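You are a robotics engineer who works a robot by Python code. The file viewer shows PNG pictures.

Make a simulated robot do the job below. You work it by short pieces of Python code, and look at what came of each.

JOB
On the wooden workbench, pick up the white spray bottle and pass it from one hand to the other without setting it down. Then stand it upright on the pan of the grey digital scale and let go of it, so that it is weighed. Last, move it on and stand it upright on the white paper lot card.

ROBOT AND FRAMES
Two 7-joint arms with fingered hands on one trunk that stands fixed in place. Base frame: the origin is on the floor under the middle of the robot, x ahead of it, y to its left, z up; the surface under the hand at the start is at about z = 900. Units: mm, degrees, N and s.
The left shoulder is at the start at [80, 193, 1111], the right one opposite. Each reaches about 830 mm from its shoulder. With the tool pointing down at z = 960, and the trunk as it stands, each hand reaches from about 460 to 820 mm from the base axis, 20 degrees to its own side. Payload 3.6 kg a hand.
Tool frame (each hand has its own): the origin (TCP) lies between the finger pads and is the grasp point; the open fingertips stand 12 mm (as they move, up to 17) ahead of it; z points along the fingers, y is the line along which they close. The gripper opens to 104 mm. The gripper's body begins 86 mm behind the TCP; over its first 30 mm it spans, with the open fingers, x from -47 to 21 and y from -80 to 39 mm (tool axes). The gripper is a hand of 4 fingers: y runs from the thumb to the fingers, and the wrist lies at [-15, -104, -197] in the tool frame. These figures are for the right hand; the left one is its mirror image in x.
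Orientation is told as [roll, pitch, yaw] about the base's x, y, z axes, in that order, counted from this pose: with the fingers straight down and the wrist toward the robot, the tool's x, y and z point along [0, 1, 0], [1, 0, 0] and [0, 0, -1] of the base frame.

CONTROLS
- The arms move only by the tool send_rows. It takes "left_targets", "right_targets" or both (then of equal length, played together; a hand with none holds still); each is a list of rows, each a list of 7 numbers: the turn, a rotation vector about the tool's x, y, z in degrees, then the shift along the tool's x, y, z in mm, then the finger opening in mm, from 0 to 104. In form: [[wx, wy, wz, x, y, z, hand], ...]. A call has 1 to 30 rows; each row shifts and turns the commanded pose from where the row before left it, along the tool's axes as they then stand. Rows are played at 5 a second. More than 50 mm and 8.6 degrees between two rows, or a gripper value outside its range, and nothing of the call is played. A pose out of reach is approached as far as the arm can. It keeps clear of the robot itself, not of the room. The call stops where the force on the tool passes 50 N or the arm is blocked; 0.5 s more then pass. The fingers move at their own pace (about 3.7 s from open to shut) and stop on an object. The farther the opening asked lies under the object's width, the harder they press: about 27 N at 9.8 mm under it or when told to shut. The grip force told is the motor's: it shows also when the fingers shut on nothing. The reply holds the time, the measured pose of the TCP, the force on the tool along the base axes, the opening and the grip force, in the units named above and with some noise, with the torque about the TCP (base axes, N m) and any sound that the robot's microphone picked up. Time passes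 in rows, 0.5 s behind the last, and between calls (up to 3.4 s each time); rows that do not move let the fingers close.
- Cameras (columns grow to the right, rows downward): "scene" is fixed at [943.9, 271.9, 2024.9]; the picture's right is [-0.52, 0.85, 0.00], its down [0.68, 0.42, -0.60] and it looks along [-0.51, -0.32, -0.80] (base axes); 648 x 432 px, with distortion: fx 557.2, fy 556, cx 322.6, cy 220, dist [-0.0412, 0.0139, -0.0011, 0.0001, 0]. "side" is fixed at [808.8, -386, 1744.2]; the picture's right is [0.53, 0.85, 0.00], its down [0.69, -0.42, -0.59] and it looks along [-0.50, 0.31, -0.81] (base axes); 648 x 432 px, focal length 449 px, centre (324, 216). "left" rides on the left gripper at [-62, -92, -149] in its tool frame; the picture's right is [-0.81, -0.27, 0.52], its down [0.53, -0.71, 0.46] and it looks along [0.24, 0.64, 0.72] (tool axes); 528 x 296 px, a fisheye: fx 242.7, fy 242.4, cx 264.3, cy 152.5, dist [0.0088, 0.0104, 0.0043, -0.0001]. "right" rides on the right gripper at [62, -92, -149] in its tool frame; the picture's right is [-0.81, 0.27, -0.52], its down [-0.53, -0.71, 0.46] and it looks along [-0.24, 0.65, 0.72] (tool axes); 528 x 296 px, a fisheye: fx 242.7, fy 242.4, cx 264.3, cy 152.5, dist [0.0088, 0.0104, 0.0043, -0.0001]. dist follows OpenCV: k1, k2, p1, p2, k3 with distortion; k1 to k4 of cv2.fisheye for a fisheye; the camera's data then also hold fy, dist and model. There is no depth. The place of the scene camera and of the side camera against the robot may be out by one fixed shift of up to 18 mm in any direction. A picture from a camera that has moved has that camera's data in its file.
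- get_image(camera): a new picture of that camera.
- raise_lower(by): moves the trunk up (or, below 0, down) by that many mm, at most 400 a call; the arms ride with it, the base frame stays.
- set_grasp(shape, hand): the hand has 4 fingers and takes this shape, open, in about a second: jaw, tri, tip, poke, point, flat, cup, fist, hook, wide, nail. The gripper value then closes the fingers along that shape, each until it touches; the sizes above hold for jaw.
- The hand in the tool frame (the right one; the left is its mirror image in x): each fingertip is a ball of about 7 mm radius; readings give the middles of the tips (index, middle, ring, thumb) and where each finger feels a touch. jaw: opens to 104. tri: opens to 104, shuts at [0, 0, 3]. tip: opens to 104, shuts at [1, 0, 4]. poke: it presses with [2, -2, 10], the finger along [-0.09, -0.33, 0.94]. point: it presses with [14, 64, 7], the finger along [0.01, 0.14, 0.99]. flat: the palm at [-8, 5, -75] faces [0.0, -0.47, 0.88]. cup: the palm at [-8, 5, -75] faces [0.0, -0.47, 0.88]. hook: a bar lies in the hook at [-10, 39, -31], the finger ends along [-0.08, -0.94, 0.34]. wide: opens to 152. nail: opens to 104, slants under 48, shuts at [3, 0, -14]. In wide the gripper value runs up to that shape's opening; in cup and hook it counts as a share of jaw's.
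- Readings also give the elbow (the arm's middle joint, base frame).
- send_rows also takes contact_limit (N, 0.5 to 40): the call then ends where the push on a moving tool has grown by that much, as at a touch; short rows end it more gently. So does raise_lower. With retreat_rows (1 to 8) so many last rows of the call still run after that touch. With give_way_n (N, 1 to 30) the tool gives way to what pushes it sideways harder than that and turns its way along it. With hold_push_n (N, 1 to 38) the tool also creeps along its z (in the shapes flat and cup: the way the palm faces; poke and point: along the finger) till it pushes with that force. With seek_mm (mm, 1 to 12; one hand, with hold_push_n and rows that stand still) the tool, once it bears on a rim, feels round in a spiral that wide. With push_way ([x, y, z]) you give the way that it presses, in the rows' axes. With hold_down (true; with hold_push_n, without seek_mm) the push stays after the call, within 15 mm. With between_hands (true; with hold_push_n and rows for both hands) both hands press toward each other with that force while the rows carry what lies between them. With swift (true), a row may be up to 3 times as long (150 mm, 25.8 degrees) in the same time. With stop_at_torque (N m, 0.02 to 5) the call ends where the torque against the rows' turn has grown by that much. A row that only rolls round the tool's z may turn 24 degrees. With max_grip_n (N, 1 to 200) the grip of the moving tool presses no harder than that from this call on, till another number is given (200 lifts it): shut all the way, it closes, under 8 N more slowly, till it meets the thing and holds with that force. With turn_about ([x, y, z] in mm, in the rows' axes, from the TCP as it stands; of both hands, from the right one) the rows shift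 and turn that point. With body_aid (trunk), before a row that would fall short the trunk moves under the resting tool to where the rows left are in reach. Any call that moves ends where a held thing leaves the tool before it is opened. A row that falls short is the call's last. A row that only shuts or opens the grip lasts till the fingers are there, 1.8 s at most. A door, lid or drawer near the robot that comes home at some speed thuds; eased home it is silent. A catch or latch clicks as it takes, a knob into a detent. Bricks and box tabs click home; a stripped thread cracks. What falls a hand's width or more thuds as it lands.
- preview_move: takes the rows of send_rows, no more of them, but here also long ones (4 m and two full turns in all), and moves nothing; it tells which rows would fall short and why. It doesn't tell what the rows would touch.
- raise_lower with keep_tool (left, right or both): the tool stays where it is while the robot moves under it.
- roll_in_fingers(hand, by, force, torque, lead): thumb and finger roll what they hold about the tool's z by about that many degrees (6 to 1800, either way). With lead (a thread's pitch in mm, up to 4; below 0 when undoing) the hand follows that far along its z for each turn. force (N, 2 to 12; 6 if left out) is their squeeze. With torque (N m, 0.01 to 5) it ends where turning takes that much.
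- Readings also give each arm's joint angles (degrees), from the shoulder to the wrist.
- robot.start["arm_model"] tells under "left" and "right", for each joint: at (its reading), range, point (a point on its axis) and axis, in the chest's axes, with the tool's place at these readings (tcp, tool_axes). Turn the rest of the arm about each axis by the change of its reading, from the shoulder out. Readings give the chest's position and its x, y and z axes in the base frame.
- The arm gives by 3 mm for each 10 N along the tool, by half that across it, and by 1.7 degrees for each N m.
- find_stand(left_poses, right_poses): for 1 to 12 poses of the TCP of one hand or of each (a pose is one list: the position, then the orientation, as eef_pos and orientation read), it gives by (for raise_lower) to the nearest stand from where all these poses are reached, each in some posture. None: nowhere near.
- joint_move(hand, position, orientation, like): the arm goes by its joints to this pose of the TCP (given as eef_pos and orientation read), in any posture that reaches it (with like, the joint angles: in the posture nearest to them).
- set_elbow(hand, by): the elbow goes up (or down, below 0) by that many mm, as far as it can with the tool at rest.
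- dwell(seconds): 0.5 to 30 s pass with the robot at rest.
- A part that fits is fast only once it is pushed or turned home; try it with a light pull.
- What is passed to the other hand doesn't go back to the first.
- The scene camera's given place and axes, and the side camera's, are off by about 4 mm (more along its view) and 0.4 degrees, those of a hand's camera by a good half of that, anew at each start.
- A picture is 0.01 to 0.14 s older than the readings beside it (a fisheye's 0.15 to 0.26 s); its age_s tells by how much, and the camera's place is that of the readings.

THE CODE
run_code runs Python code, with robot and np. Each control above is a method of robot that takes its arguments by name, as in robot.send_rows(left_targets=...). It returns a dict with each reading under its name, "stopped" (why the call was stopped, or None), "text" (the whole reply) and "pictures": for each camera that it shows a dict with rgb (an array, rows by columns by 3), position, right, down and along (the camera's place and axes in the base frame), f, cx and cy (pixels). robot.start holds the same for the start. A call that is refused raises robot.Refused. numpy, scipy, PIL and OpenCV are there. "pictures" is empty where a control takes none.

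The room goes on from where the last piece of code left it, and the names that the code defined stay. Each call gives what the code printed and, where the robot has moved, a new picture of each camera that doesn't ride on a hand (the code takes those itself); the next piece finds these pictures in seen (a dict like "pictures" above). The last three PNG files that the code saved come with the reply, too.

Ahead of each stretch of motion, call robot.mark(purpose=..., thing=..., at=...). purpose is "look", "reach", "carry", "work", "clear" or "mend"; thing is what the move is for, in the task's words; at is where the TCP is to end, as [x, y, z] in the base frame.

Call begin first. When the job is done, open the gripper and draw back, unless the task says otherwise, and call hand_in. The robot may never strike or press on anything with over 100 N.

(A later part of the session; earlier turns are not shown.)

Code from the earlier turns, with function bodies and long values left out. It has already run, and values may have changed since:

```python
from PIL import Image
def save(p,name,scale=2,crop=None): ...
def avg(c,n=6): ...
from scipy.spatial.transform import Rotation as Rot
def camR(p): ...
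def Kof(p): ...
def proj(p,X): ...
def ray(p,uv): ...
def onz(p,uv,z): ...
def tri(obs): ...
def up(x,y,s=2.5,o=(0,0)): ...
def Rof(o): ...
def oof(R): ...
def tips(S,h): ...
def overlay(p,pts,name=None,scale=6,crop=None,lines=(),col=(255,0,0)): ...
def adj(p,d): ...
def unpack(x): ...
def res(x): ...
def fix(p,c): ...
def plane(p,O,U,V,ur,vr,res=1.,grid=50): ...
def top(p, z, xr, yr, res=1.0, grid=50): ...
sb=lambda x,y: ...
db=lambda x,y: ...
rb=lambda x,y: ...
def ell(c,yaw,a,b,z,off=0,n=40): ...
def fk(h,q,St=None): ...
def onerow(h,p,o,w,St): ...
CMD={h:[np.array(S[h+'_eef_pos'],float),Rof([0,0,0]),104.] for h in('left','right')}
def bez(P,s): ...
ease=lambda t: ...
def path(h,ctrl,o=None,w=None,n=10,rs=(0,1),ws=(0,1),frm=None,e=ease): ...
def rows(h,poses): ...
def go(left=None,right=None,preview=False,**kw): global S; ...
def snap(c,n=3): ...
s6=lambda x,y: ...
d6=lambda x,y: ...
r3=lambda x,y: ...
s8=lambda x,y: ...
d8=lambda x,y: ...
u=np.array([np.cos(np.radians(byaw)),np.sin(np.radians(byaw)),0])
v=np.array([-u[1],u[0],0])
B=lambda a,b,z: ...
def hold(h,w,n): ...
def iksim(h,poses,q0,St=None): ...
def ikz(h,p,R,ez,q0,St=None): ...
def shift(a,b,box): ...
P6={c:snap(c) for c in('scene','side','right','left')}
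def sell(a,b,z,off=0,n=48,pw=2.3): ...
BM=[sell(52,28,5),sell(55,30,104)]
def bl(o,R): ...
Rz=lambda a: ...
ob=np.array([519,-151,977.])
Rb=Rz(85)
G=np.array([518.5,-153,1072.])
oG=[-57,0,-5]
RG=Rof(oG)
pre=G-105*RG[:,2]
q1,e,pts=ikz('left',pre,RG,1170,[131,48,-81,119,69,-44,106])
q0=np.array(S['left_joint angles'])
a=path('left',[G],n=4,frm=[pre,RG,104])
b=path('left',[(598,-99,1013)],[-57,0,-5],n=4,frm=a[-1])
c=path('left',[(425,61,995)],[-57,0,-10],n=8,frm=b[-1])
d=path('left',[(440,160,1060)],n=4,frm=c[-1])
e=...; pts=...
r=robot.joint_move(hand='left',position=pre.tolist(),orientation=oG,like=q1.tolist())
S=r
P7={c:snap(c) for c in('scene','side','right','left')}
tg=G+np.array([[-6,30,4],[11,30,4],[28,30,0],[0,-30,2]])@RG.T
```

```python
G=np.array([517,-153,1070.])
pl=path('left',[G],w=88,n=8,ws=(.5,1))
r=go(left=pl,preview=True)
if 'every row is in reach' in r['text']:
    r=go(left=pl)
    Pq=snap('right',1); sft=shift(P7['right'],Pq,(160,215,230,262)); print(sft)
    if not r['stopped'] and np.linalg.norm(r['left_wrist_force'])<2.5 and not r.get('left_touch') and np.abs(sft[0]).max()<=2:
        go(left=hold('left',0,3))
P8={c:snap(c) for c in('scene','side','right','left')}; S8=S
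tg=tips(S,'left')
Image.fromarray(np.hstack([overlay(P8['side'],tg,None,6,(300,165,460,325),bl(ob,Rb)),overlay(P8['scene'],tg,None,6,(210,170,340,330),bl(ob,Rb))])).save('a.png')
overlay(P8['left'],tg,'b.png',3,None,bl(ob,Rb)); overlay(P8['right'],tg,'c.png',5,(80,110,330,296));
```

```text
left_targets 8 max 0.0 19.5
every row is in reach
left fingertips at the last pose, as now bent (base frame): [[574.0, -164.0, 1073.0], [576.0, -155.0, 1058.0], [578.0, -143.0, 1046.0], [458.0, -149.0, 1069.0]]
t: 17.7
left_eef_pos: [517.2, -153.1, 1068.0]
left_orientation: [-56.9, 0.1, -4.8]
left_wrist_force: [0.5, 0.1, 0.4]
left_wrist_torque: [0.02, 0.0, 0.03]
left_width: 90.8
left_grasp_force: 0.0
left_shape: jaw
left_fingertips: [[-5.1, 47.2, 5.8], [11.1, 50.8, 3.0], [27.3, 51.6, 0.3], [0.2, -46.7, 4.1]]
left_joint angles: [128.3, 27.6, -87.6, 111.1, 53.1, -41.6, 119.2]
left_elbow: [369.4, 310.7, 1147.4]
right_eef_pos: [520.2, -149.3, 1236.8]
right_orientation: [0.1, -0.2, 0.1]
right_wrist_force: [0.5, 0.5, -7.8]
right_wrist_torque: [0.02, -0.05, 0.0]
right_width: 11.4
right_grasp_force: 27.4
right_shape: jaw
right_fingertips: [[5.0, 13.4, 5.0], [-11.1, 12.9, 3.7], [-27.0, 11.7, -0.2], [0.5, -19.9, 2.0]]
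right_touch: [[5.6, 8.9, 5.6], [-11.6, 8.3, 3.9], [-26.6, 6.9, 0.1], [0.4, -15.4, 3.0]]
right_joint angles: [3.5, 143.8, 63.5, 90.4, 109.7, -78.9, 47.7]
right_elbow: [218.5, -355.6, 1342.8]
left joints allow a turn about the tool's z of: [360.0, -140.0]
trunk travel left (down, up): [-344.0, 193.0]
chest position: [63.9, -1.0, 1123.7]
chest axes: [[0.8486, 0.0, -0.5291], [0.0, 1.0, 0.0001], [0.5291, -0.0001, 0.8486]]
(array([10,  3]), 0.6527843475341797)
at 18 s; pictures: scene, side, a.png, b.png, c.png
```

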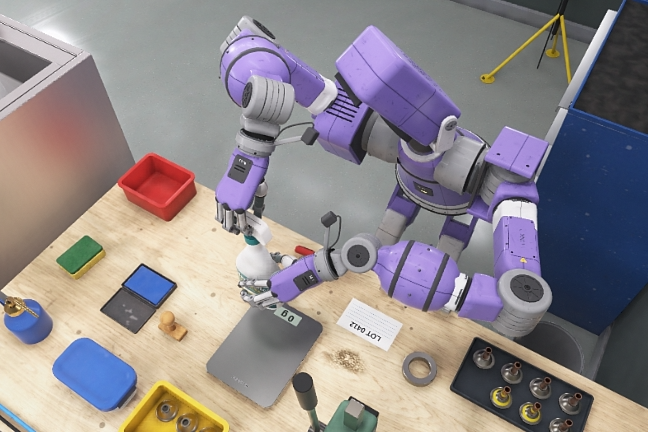

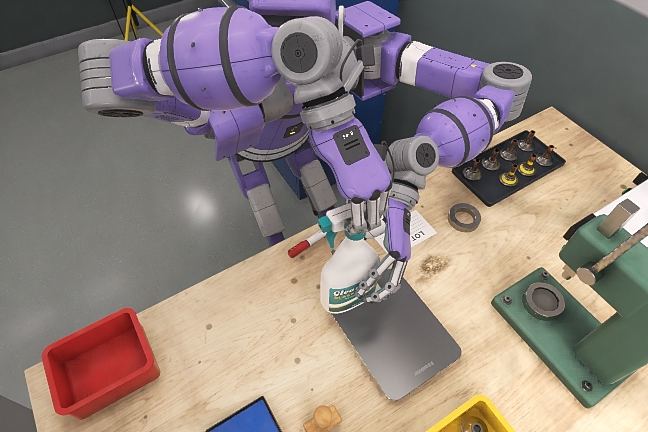

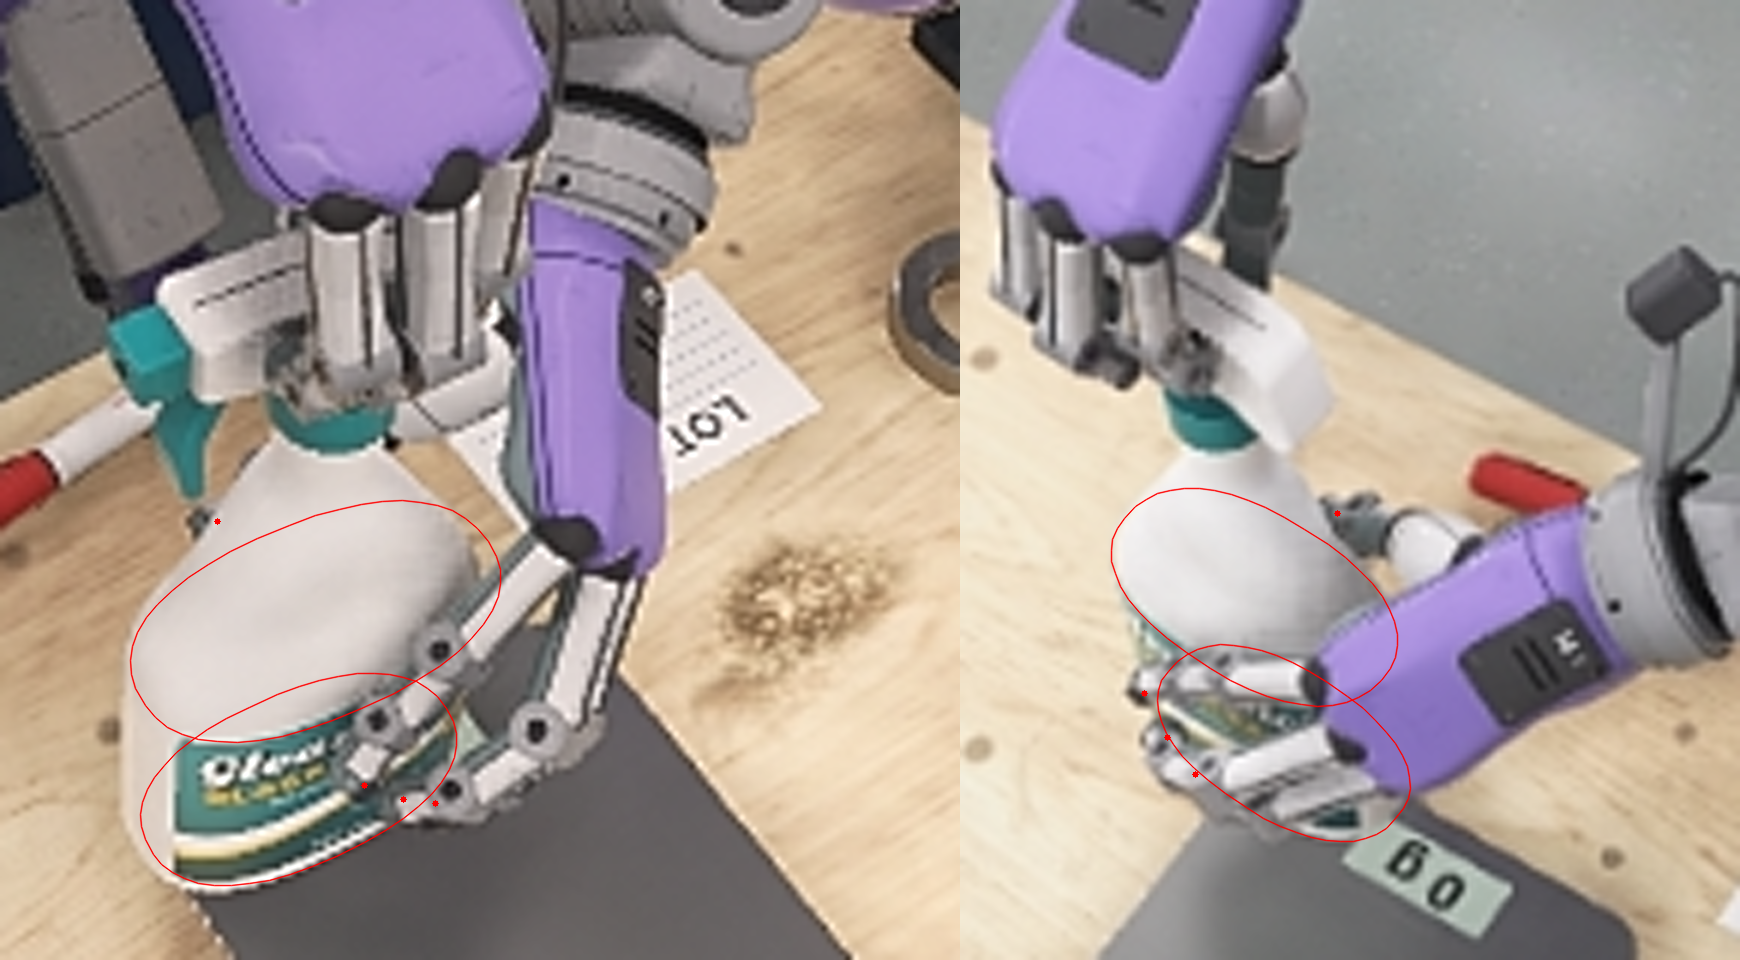

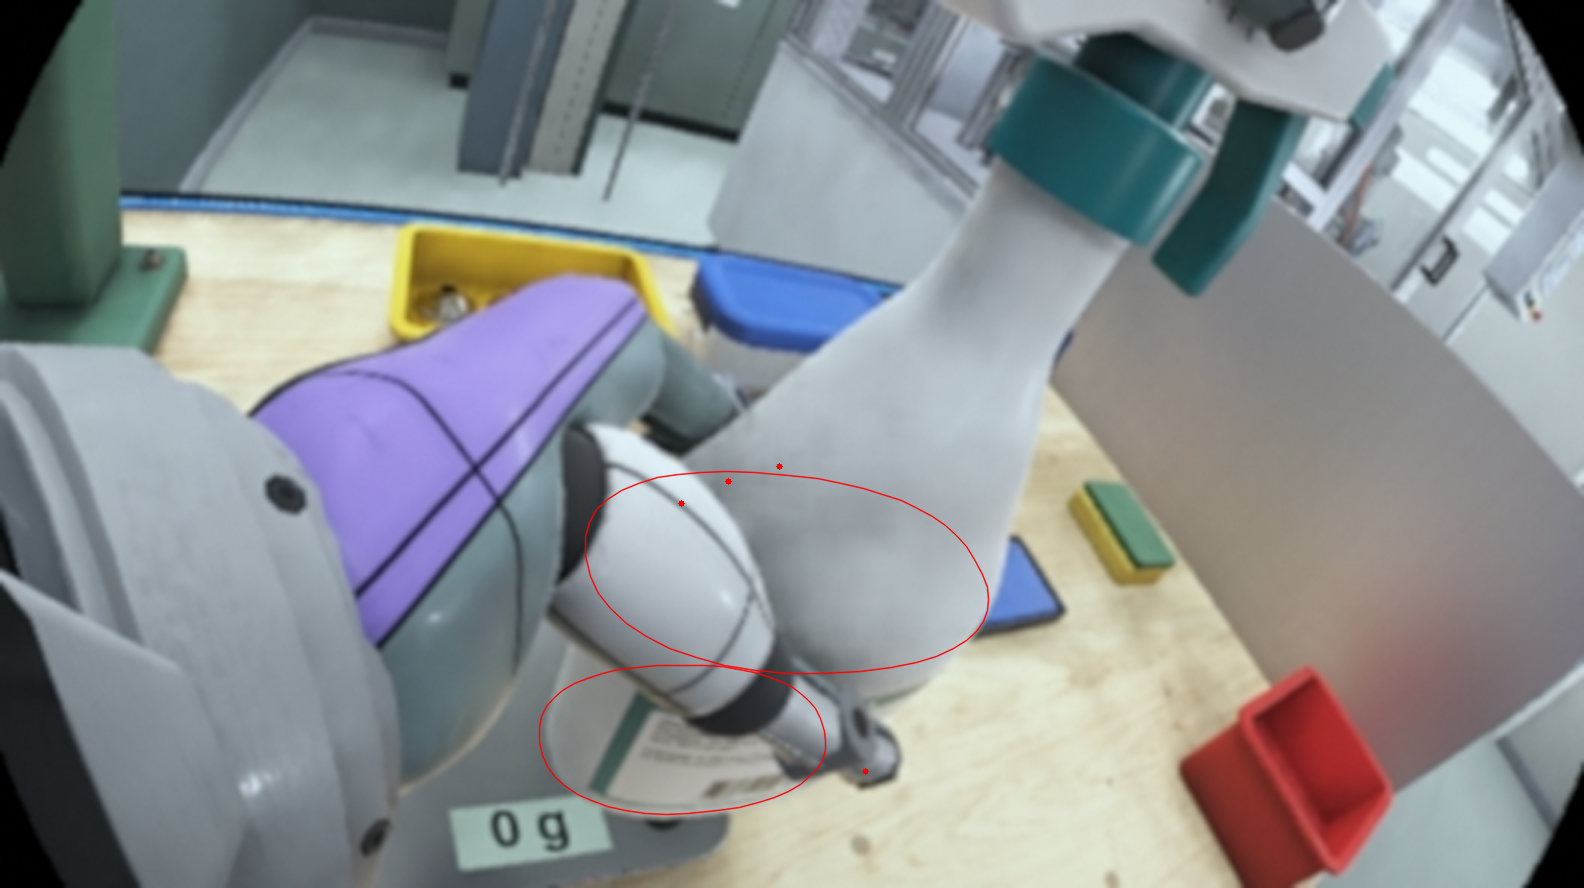

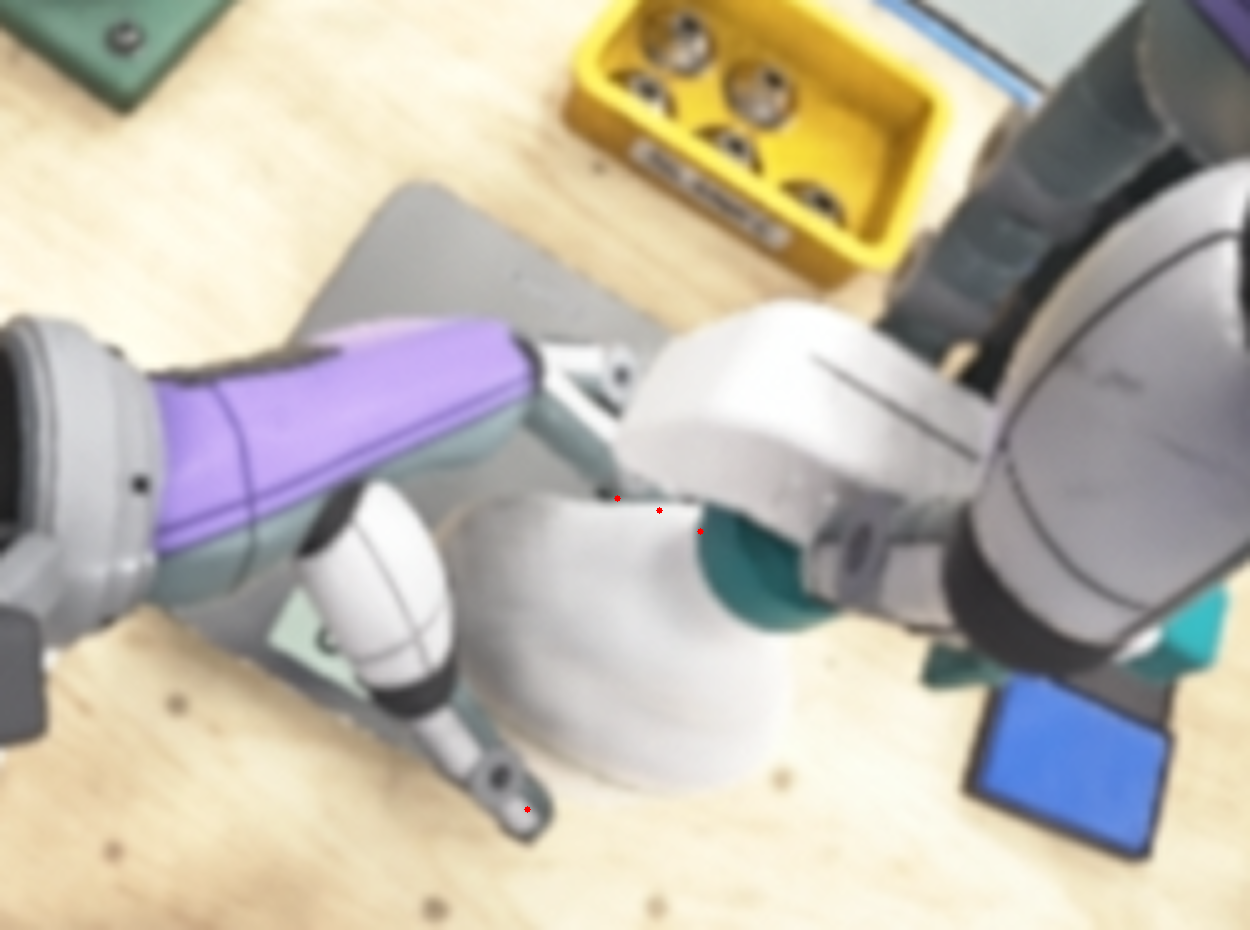

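```python
go(left=hold('left',0,3))
P9={c:snap(c) for c in('scene','side','right','left')}; S9=S
def show(P,ob,Rb,cs=(300,165,460,325),cc=(210,170,340,330),third=True):
    tg=tips(S,'left')
    Image.fromarray(np.hstack([overlay(P['side'],tg,None,6,cs,bl(ob,Rb)),overlay(P['scene'],tg,None,6,cc,bl(ob,Rb))])).save('a.png')
    overlay(P['left'],tg,'b.png',3,None,bl(ob,Rb))
    if third: overlay(P['right'],tg,'c.png',3,None,bl(ob,Rb))
show(P9,ob,Rb)
```

```text
t: 20.0
left_eef_pos: [516.8, -153.3, 1068.0]
left_orientation: [-56.9, -0.2, -4.9]
left_wrist_force: [-1.8, 0.2, -0.1]
left_mean force: [-0.67, 0.04, 0.05]
left_wrist_torque: [0.01, -0.26, -0.02]
left_width: 54.1
left_grasp_force: 26.8
left_shape: jaw
left_fingertips: [[-5.4, 35.7, 6.3], [10.1, 34.9, 3.8], [27.2, 35.2, -0.6], [-1.3, -29.7, 2.2]]
left_touch: [[-5.1, 31.0, 6.3], [11.4, 30.7, 4.4], [26.8, 30.4, 0.4], [-0.3, -24.8, 2.7]]
left_joint angles: [128.2, 27.6, -87.6, 111.3, 52.5, -41.7, 119.4]
left_elbow: [369.4, 310.7, 1147.4]
right_eef_pos: [520.5, -149.3, 1236.9]
right_orientation: [0.1, -0.3, 0.0]
right_wrist_force: [1.3, -0.2, -7.5]
right_mean force: [0.67, 0.03, -7.96]
right_wrist_torque: [0.01, -0.09, 0.04]
right_width: 11.4
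right_grasp_force: 26.8
right_shape: jaw
right_fingertips: [[5.0, 13.4, 5.0], [-11.1, 12.9, 3.7], [-27.0, 11.7, -0.2], [0.5, -19.9, 2.0]]
right_touch: [[5.6, 9.2, 5.4], [-11.3, 8.5, 4.4], [-27.8, 7.5, 0.8], [-0.8, -15.2, 2.6]]
right_joint angles: [3.5, 143.8, 63.5, 90.5, 109.6, -78.8, 47.8]
right_elbow: [217.8, -355.1, 1342.9]
left joints allow a turn about the tool's z of: [360.0, -140.0]
trunk travel left (down, up): [-344.0, 193.0]
chest position: [63.9, -1.0, 1123.7]
chest axes: [[0.8486, 0.0001, -0.5291], [0.0, 1.0, 0.0001], [0.5291, -0.0001, 0.8486]]
at 20 s; pictures: scene, side, a.png, b.png, c.png
```

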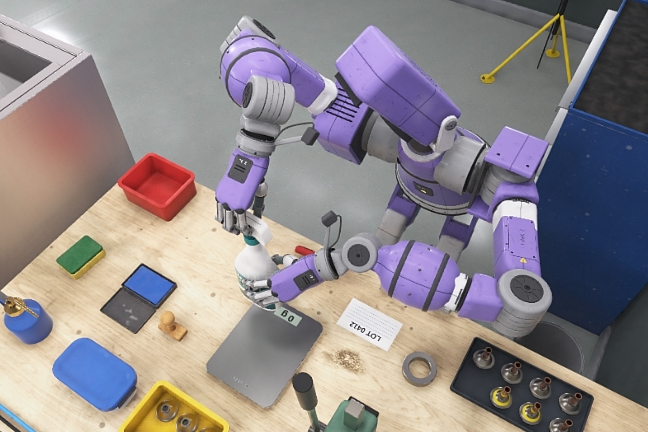

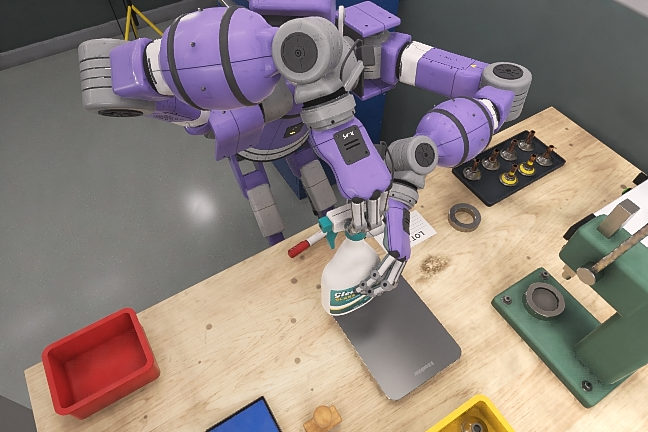

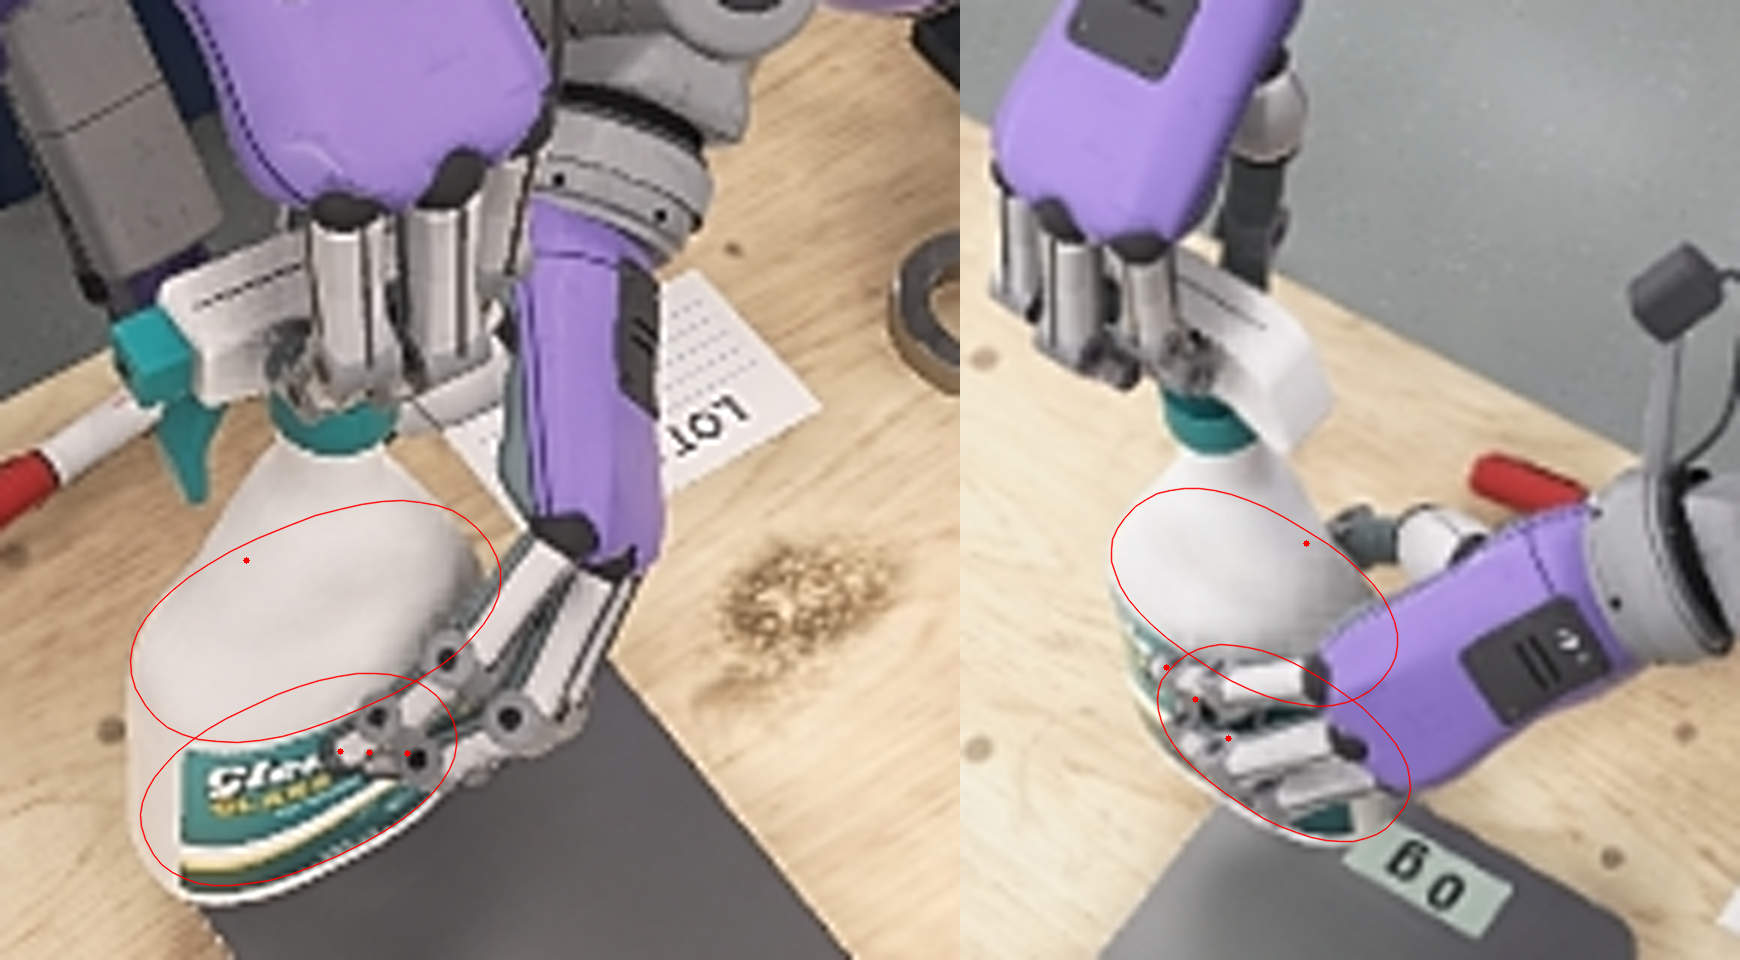

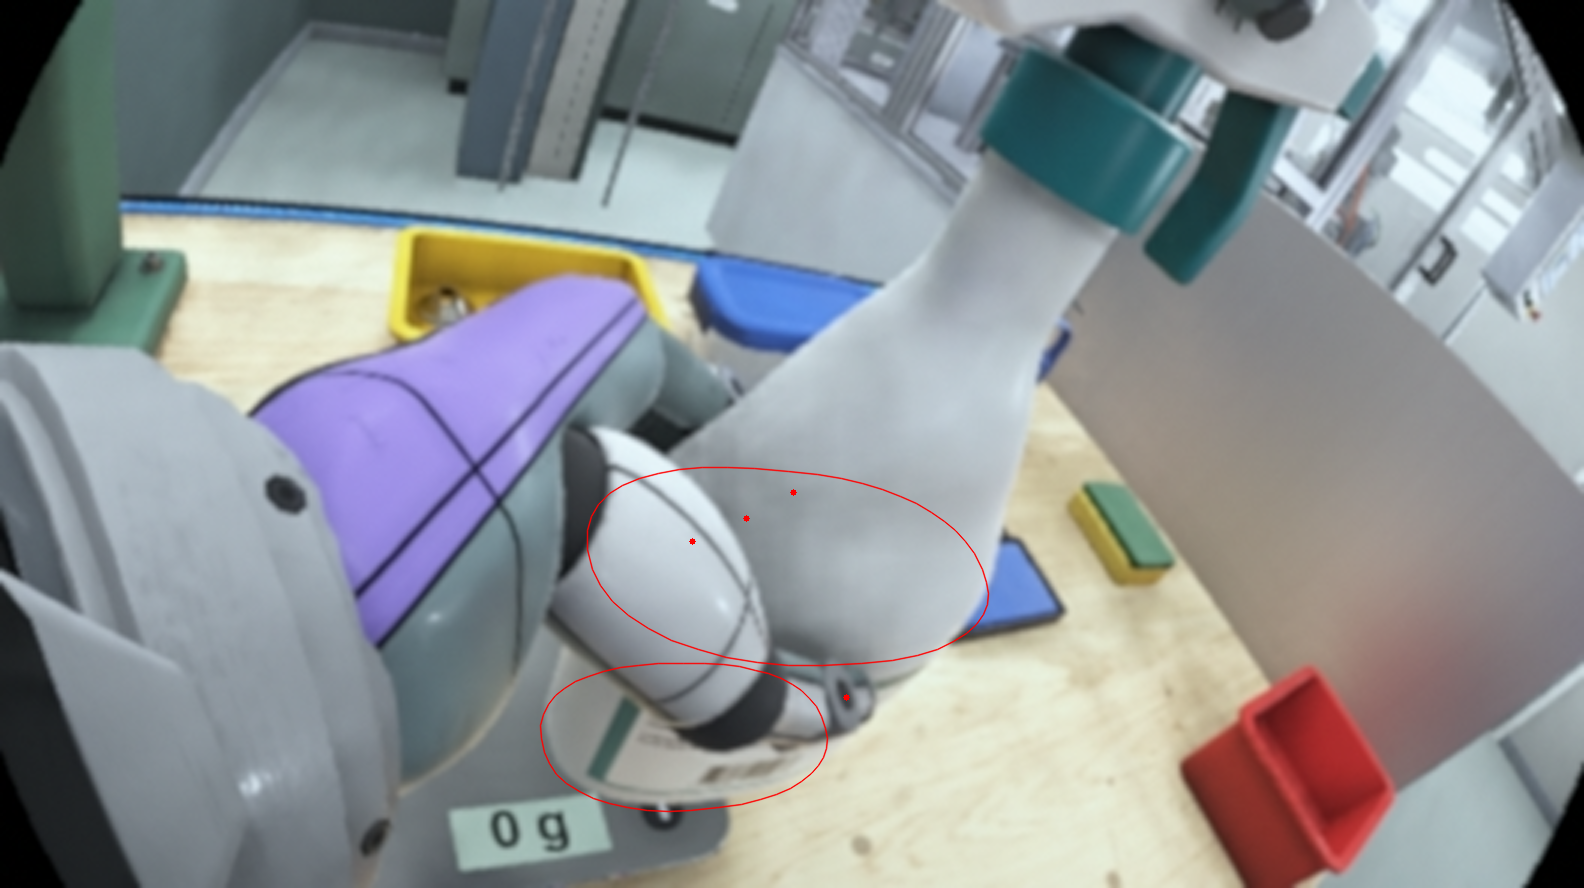

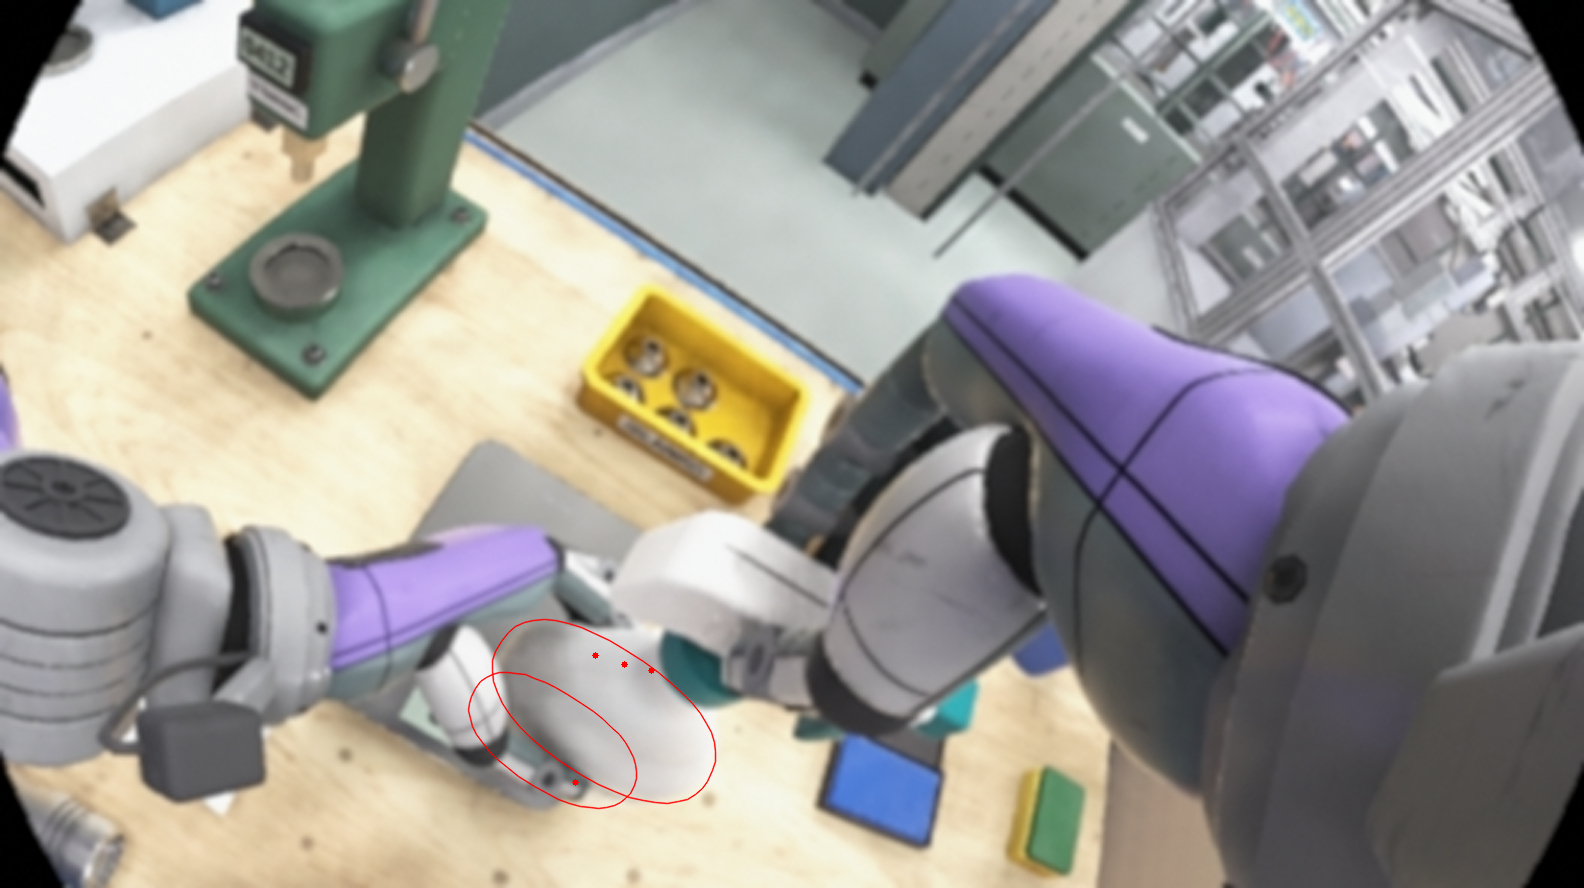

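```python
RP=np.array([470,-320,1275.])
robot.mark(purpose='clear',thing='white spray bottle',at=RP.tolist())
r=go(right=hold('right',72,2))
P10={c:snap(c) for c in('scene','side','right','left')}; S10=S
show(P10,ob,Rb)
```

```text
t: 21.8
left_eef_pos: [517.6, -154.5, 1068.5]
left_orientation: [-56.8, 0.2, -5.0]
left_wrist_force: [0.2, -0.3, -2.3]
left_mean force: [-0.78, 0.04, -1.26]
left_wrist_torque: [-0.01, 0.04, -0.02]
left_width: 52.9
left_grasp_force: 26.7
left_shape: jaw
left_fingertips: [[-5.0, 37.0, 5.8], [12.0, 35.6, 5.3], [27.5, 35.0, 0.5], [-1.6, -28.6, 3.5]]
left_touch: [[-4.3, 31.8, 6.3], [12.0, 31.2, 4.8], [27.3, 30.3, 0.1], [0.5, -24.3, 3.9]]
left_joint angles: [128.1, 27.5, -87.7, 111.0, 52.9, -41.5, 119.3]
left_elbow: [368.9, 312.5, 1147.5]
right_eef_pos: [520.7, -147.9, 1236.3]
right_orientation: [0.0, -0.1, 0.1]
right_wrist_force: [0.2, -0.3, -0.3]
right_mean force: [0.96, -0.06, -1.7]
right_wrist_torque: [0.03, 0.02, -0.02]
right_width: 71.0
right_grasp_force: 0.0
right_shape: jaw
right_fingertips: [[6.3, 43.2, 4.5], [-10.8, 42.8, 2.6], [-27.9, 44.4, 0.5], [0.3, -44.5, 2.8]]
right_joint angles: [3.5, 143.8, 63.5, 90.5, 109.7, -78.9, 47.8]
right_elbow: [217.8, -355.1, 1342.9]
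right joints allow a turn about the tool's z of: [20.0, -80.0]
trunk travel left (down, up): [-344.0, 193.0]
chest position: [63.9, -1.0, 1123.7]
chest axes: [[0.8486, 0.0001, -0.5291], [0.0, 1.0, 0.0001], [0.5291, -0.0001, 0.8486]]
at 22 s; pictures: scene, side, a.png, b.png, c.png
```

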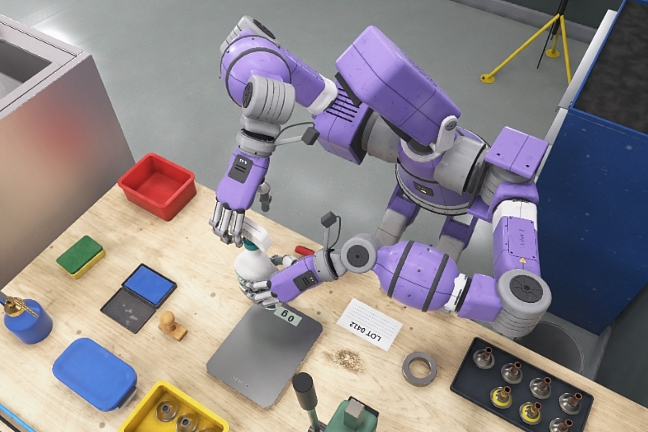

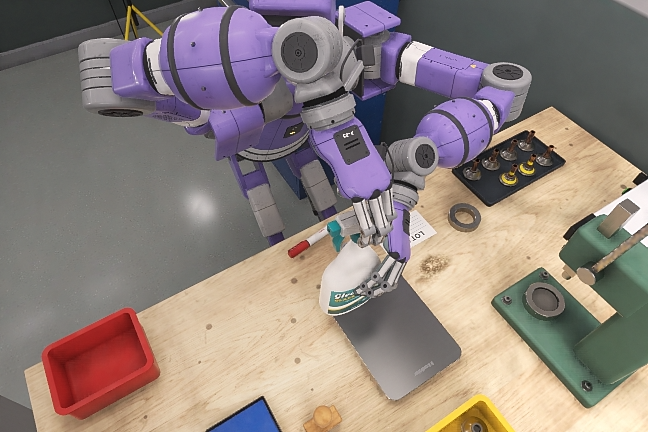

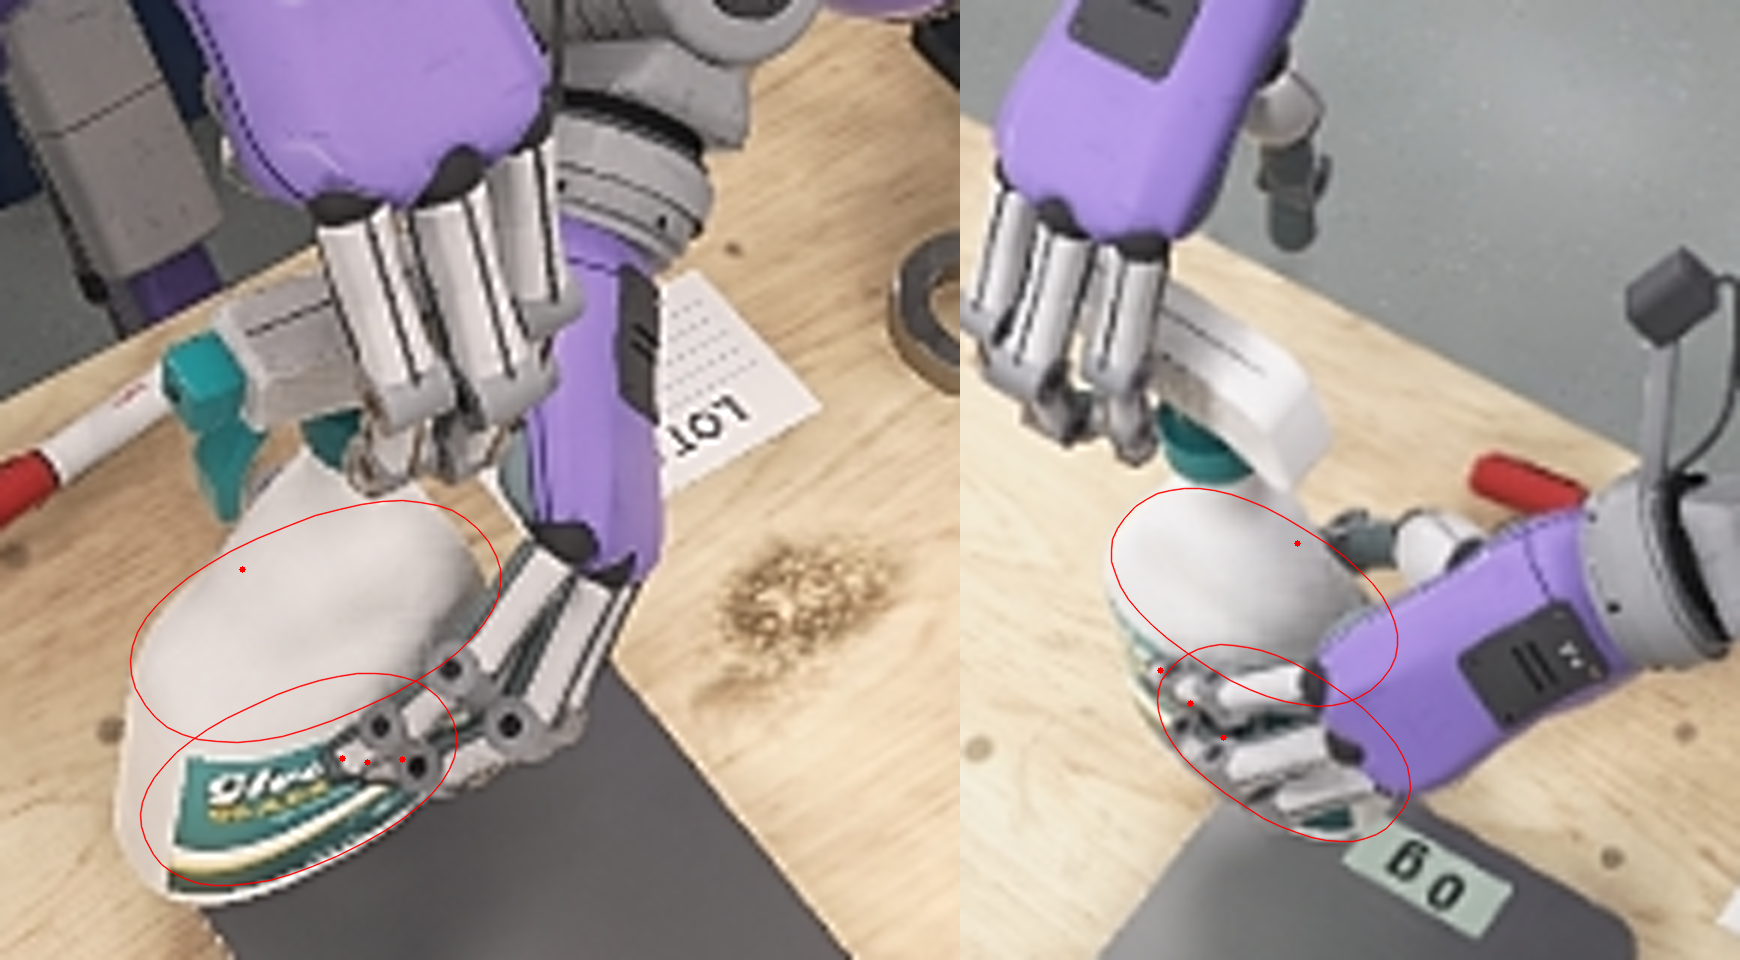

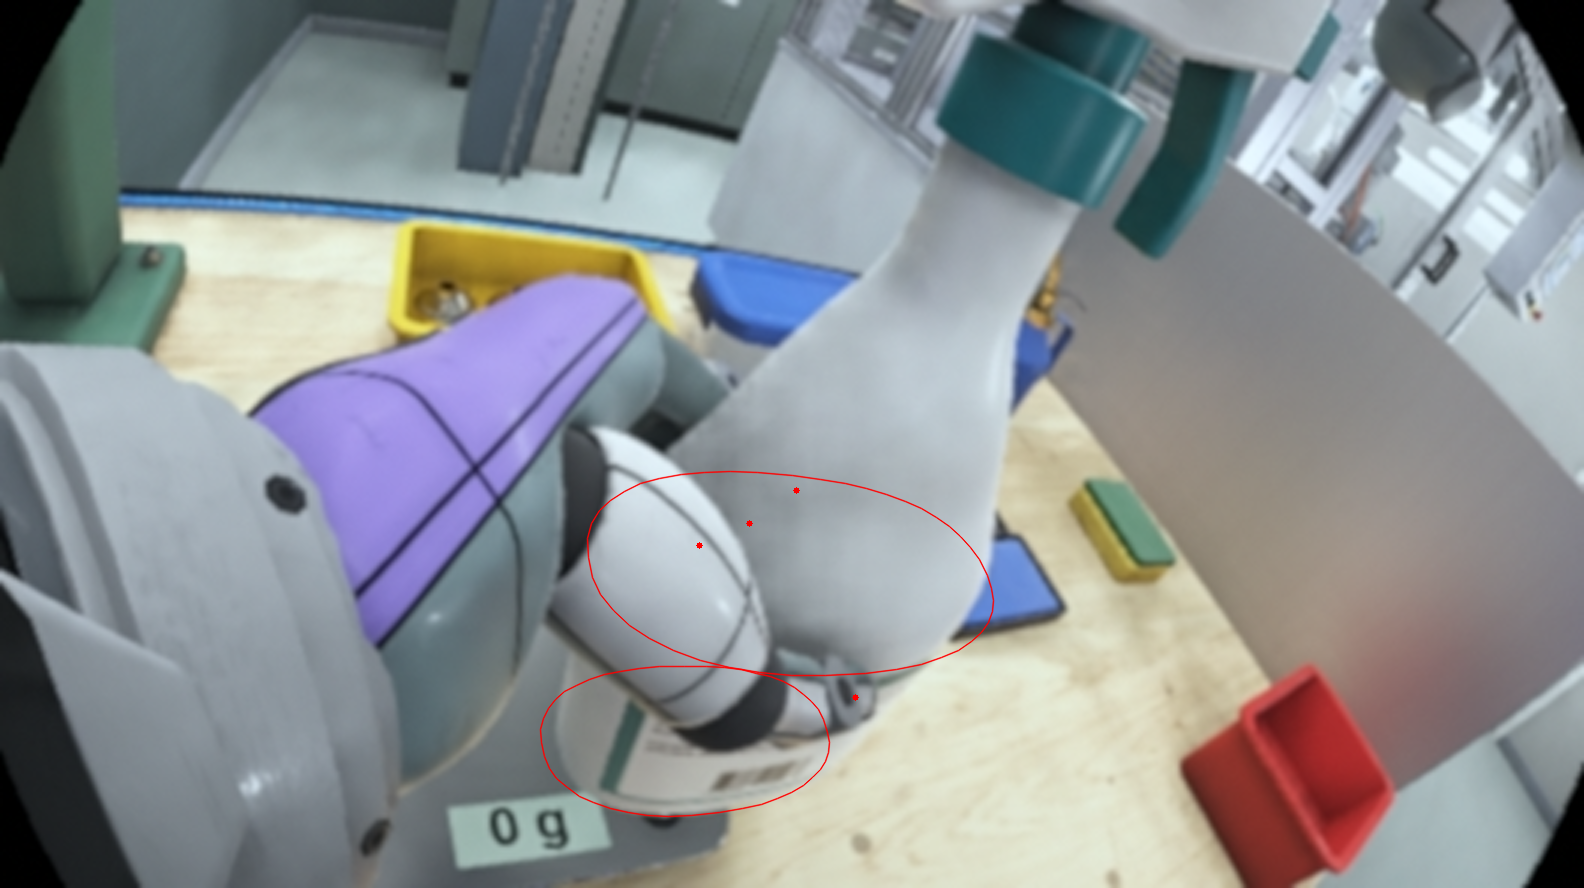

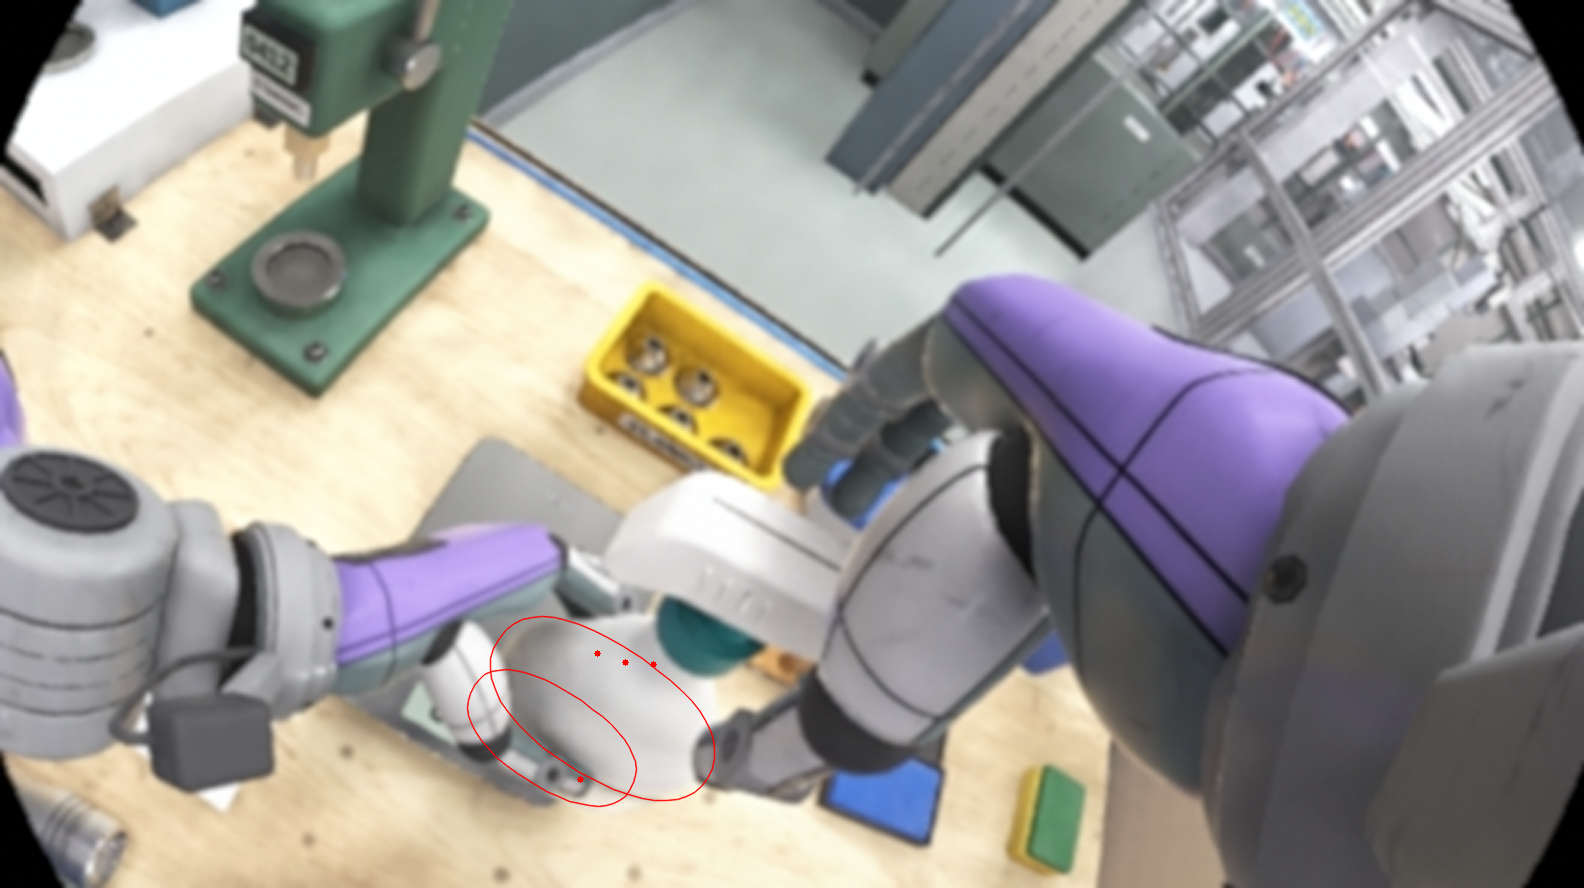

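```python
p0=CMD['right'][0]
pr=path('right',[p0+[3,-15,45],p0+[0,-110,45],RP],w=104,n=10,ws=(0,.6))
r=go(right=pr,preview=True)
if 'every row is in reach' in r['text']: go(right=pr)
P11={c:snap(c,4) for c in('scene','side','right','left')}; S11=S
Image.fromarray(np.hstack([overlay(P11['side'],[],None,8,(300,195,420,325)),overlay(P11['scene'],[],None,8,(200,190,300,320))])).save('a.png')
save(P11['left'],'b.png',3); save(P11['right'],'c.png',3)
```

```text
right_targets 10 max 0.0 31.6
every row is in reach
right fingertips at the last pose, as now bent (base frame): [[513.0, -313.0, 1273.0], [513.0, -330.0, 1274.0], [514.0, -346.0, 1277.0], [426.0, -319.0, 1274.0]]
t: 24.3
left_eef_pos: [517.5, -154.5, 1068.5]
left_orientation: [-56.8, 0.2, -5.0]
left_wrist_force: [0.1, 0.1, -2.2]
left_wrist_torque: [-0.01, 0.02, 0.02]
left_width: 53.2
left_grasp_force: 27.0
left_shape: jaw
left_fingertips: [[-4.8, 36.3, 6.7], [12.3, 36.6, 4.8], [28.2, 35.4, -0.7], [0.8, -29.1, 3.4]]
left_touch: [[-4.3, 32.7, 5.6], [12.3, 32.1, 5.5], [27.2, 30.8, 0.6], [0.4, -23.4, 3.4]]
left_joint angles: [128.4, 27.5, -87.5, 111.0, 53.2, -41.6, 119.2]
left_elbow: [368.3, 312.8, 1146.1]
right_eef_pos: [471.3, -319.1, 1275.0]
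right_orientation: [0.0, -0.2, 0.0]
right_wrist_force: [0.0, 0.6, -0.7]
right_wrist_torque: [0.0, 0.01, 0.02]
right_width: 97.2
right_grasp_force: 0.1
right_shape: jaw
right_fingertips: [[6.7, 58.3, 2.8], [-10.3, 59.0, 3.8], [-27.7, 59.7, 0.1], [0.1, -60.7, 1.8]]
right_joint angles: [12.5, 124.8, 61.9, 85.2, 108.2, -91.6, 25.7]
right_elbow: [158.4, -436.1, 1293.9]
right joints allow a turn about the tool's z of: [70.0, -80.0]
trunk travel left (down, up): [-344.0, 193.0]
chest position: [63.3, 0.4, 1121.6]
chest axes: [[0.8475, 0.0, -0.5307], [0.0, 1.0, 0.0001], [0.5307, -0.0001, 0.8475]]
at 26 s; pictures: scene, side, a.png, b.png, c.png
```

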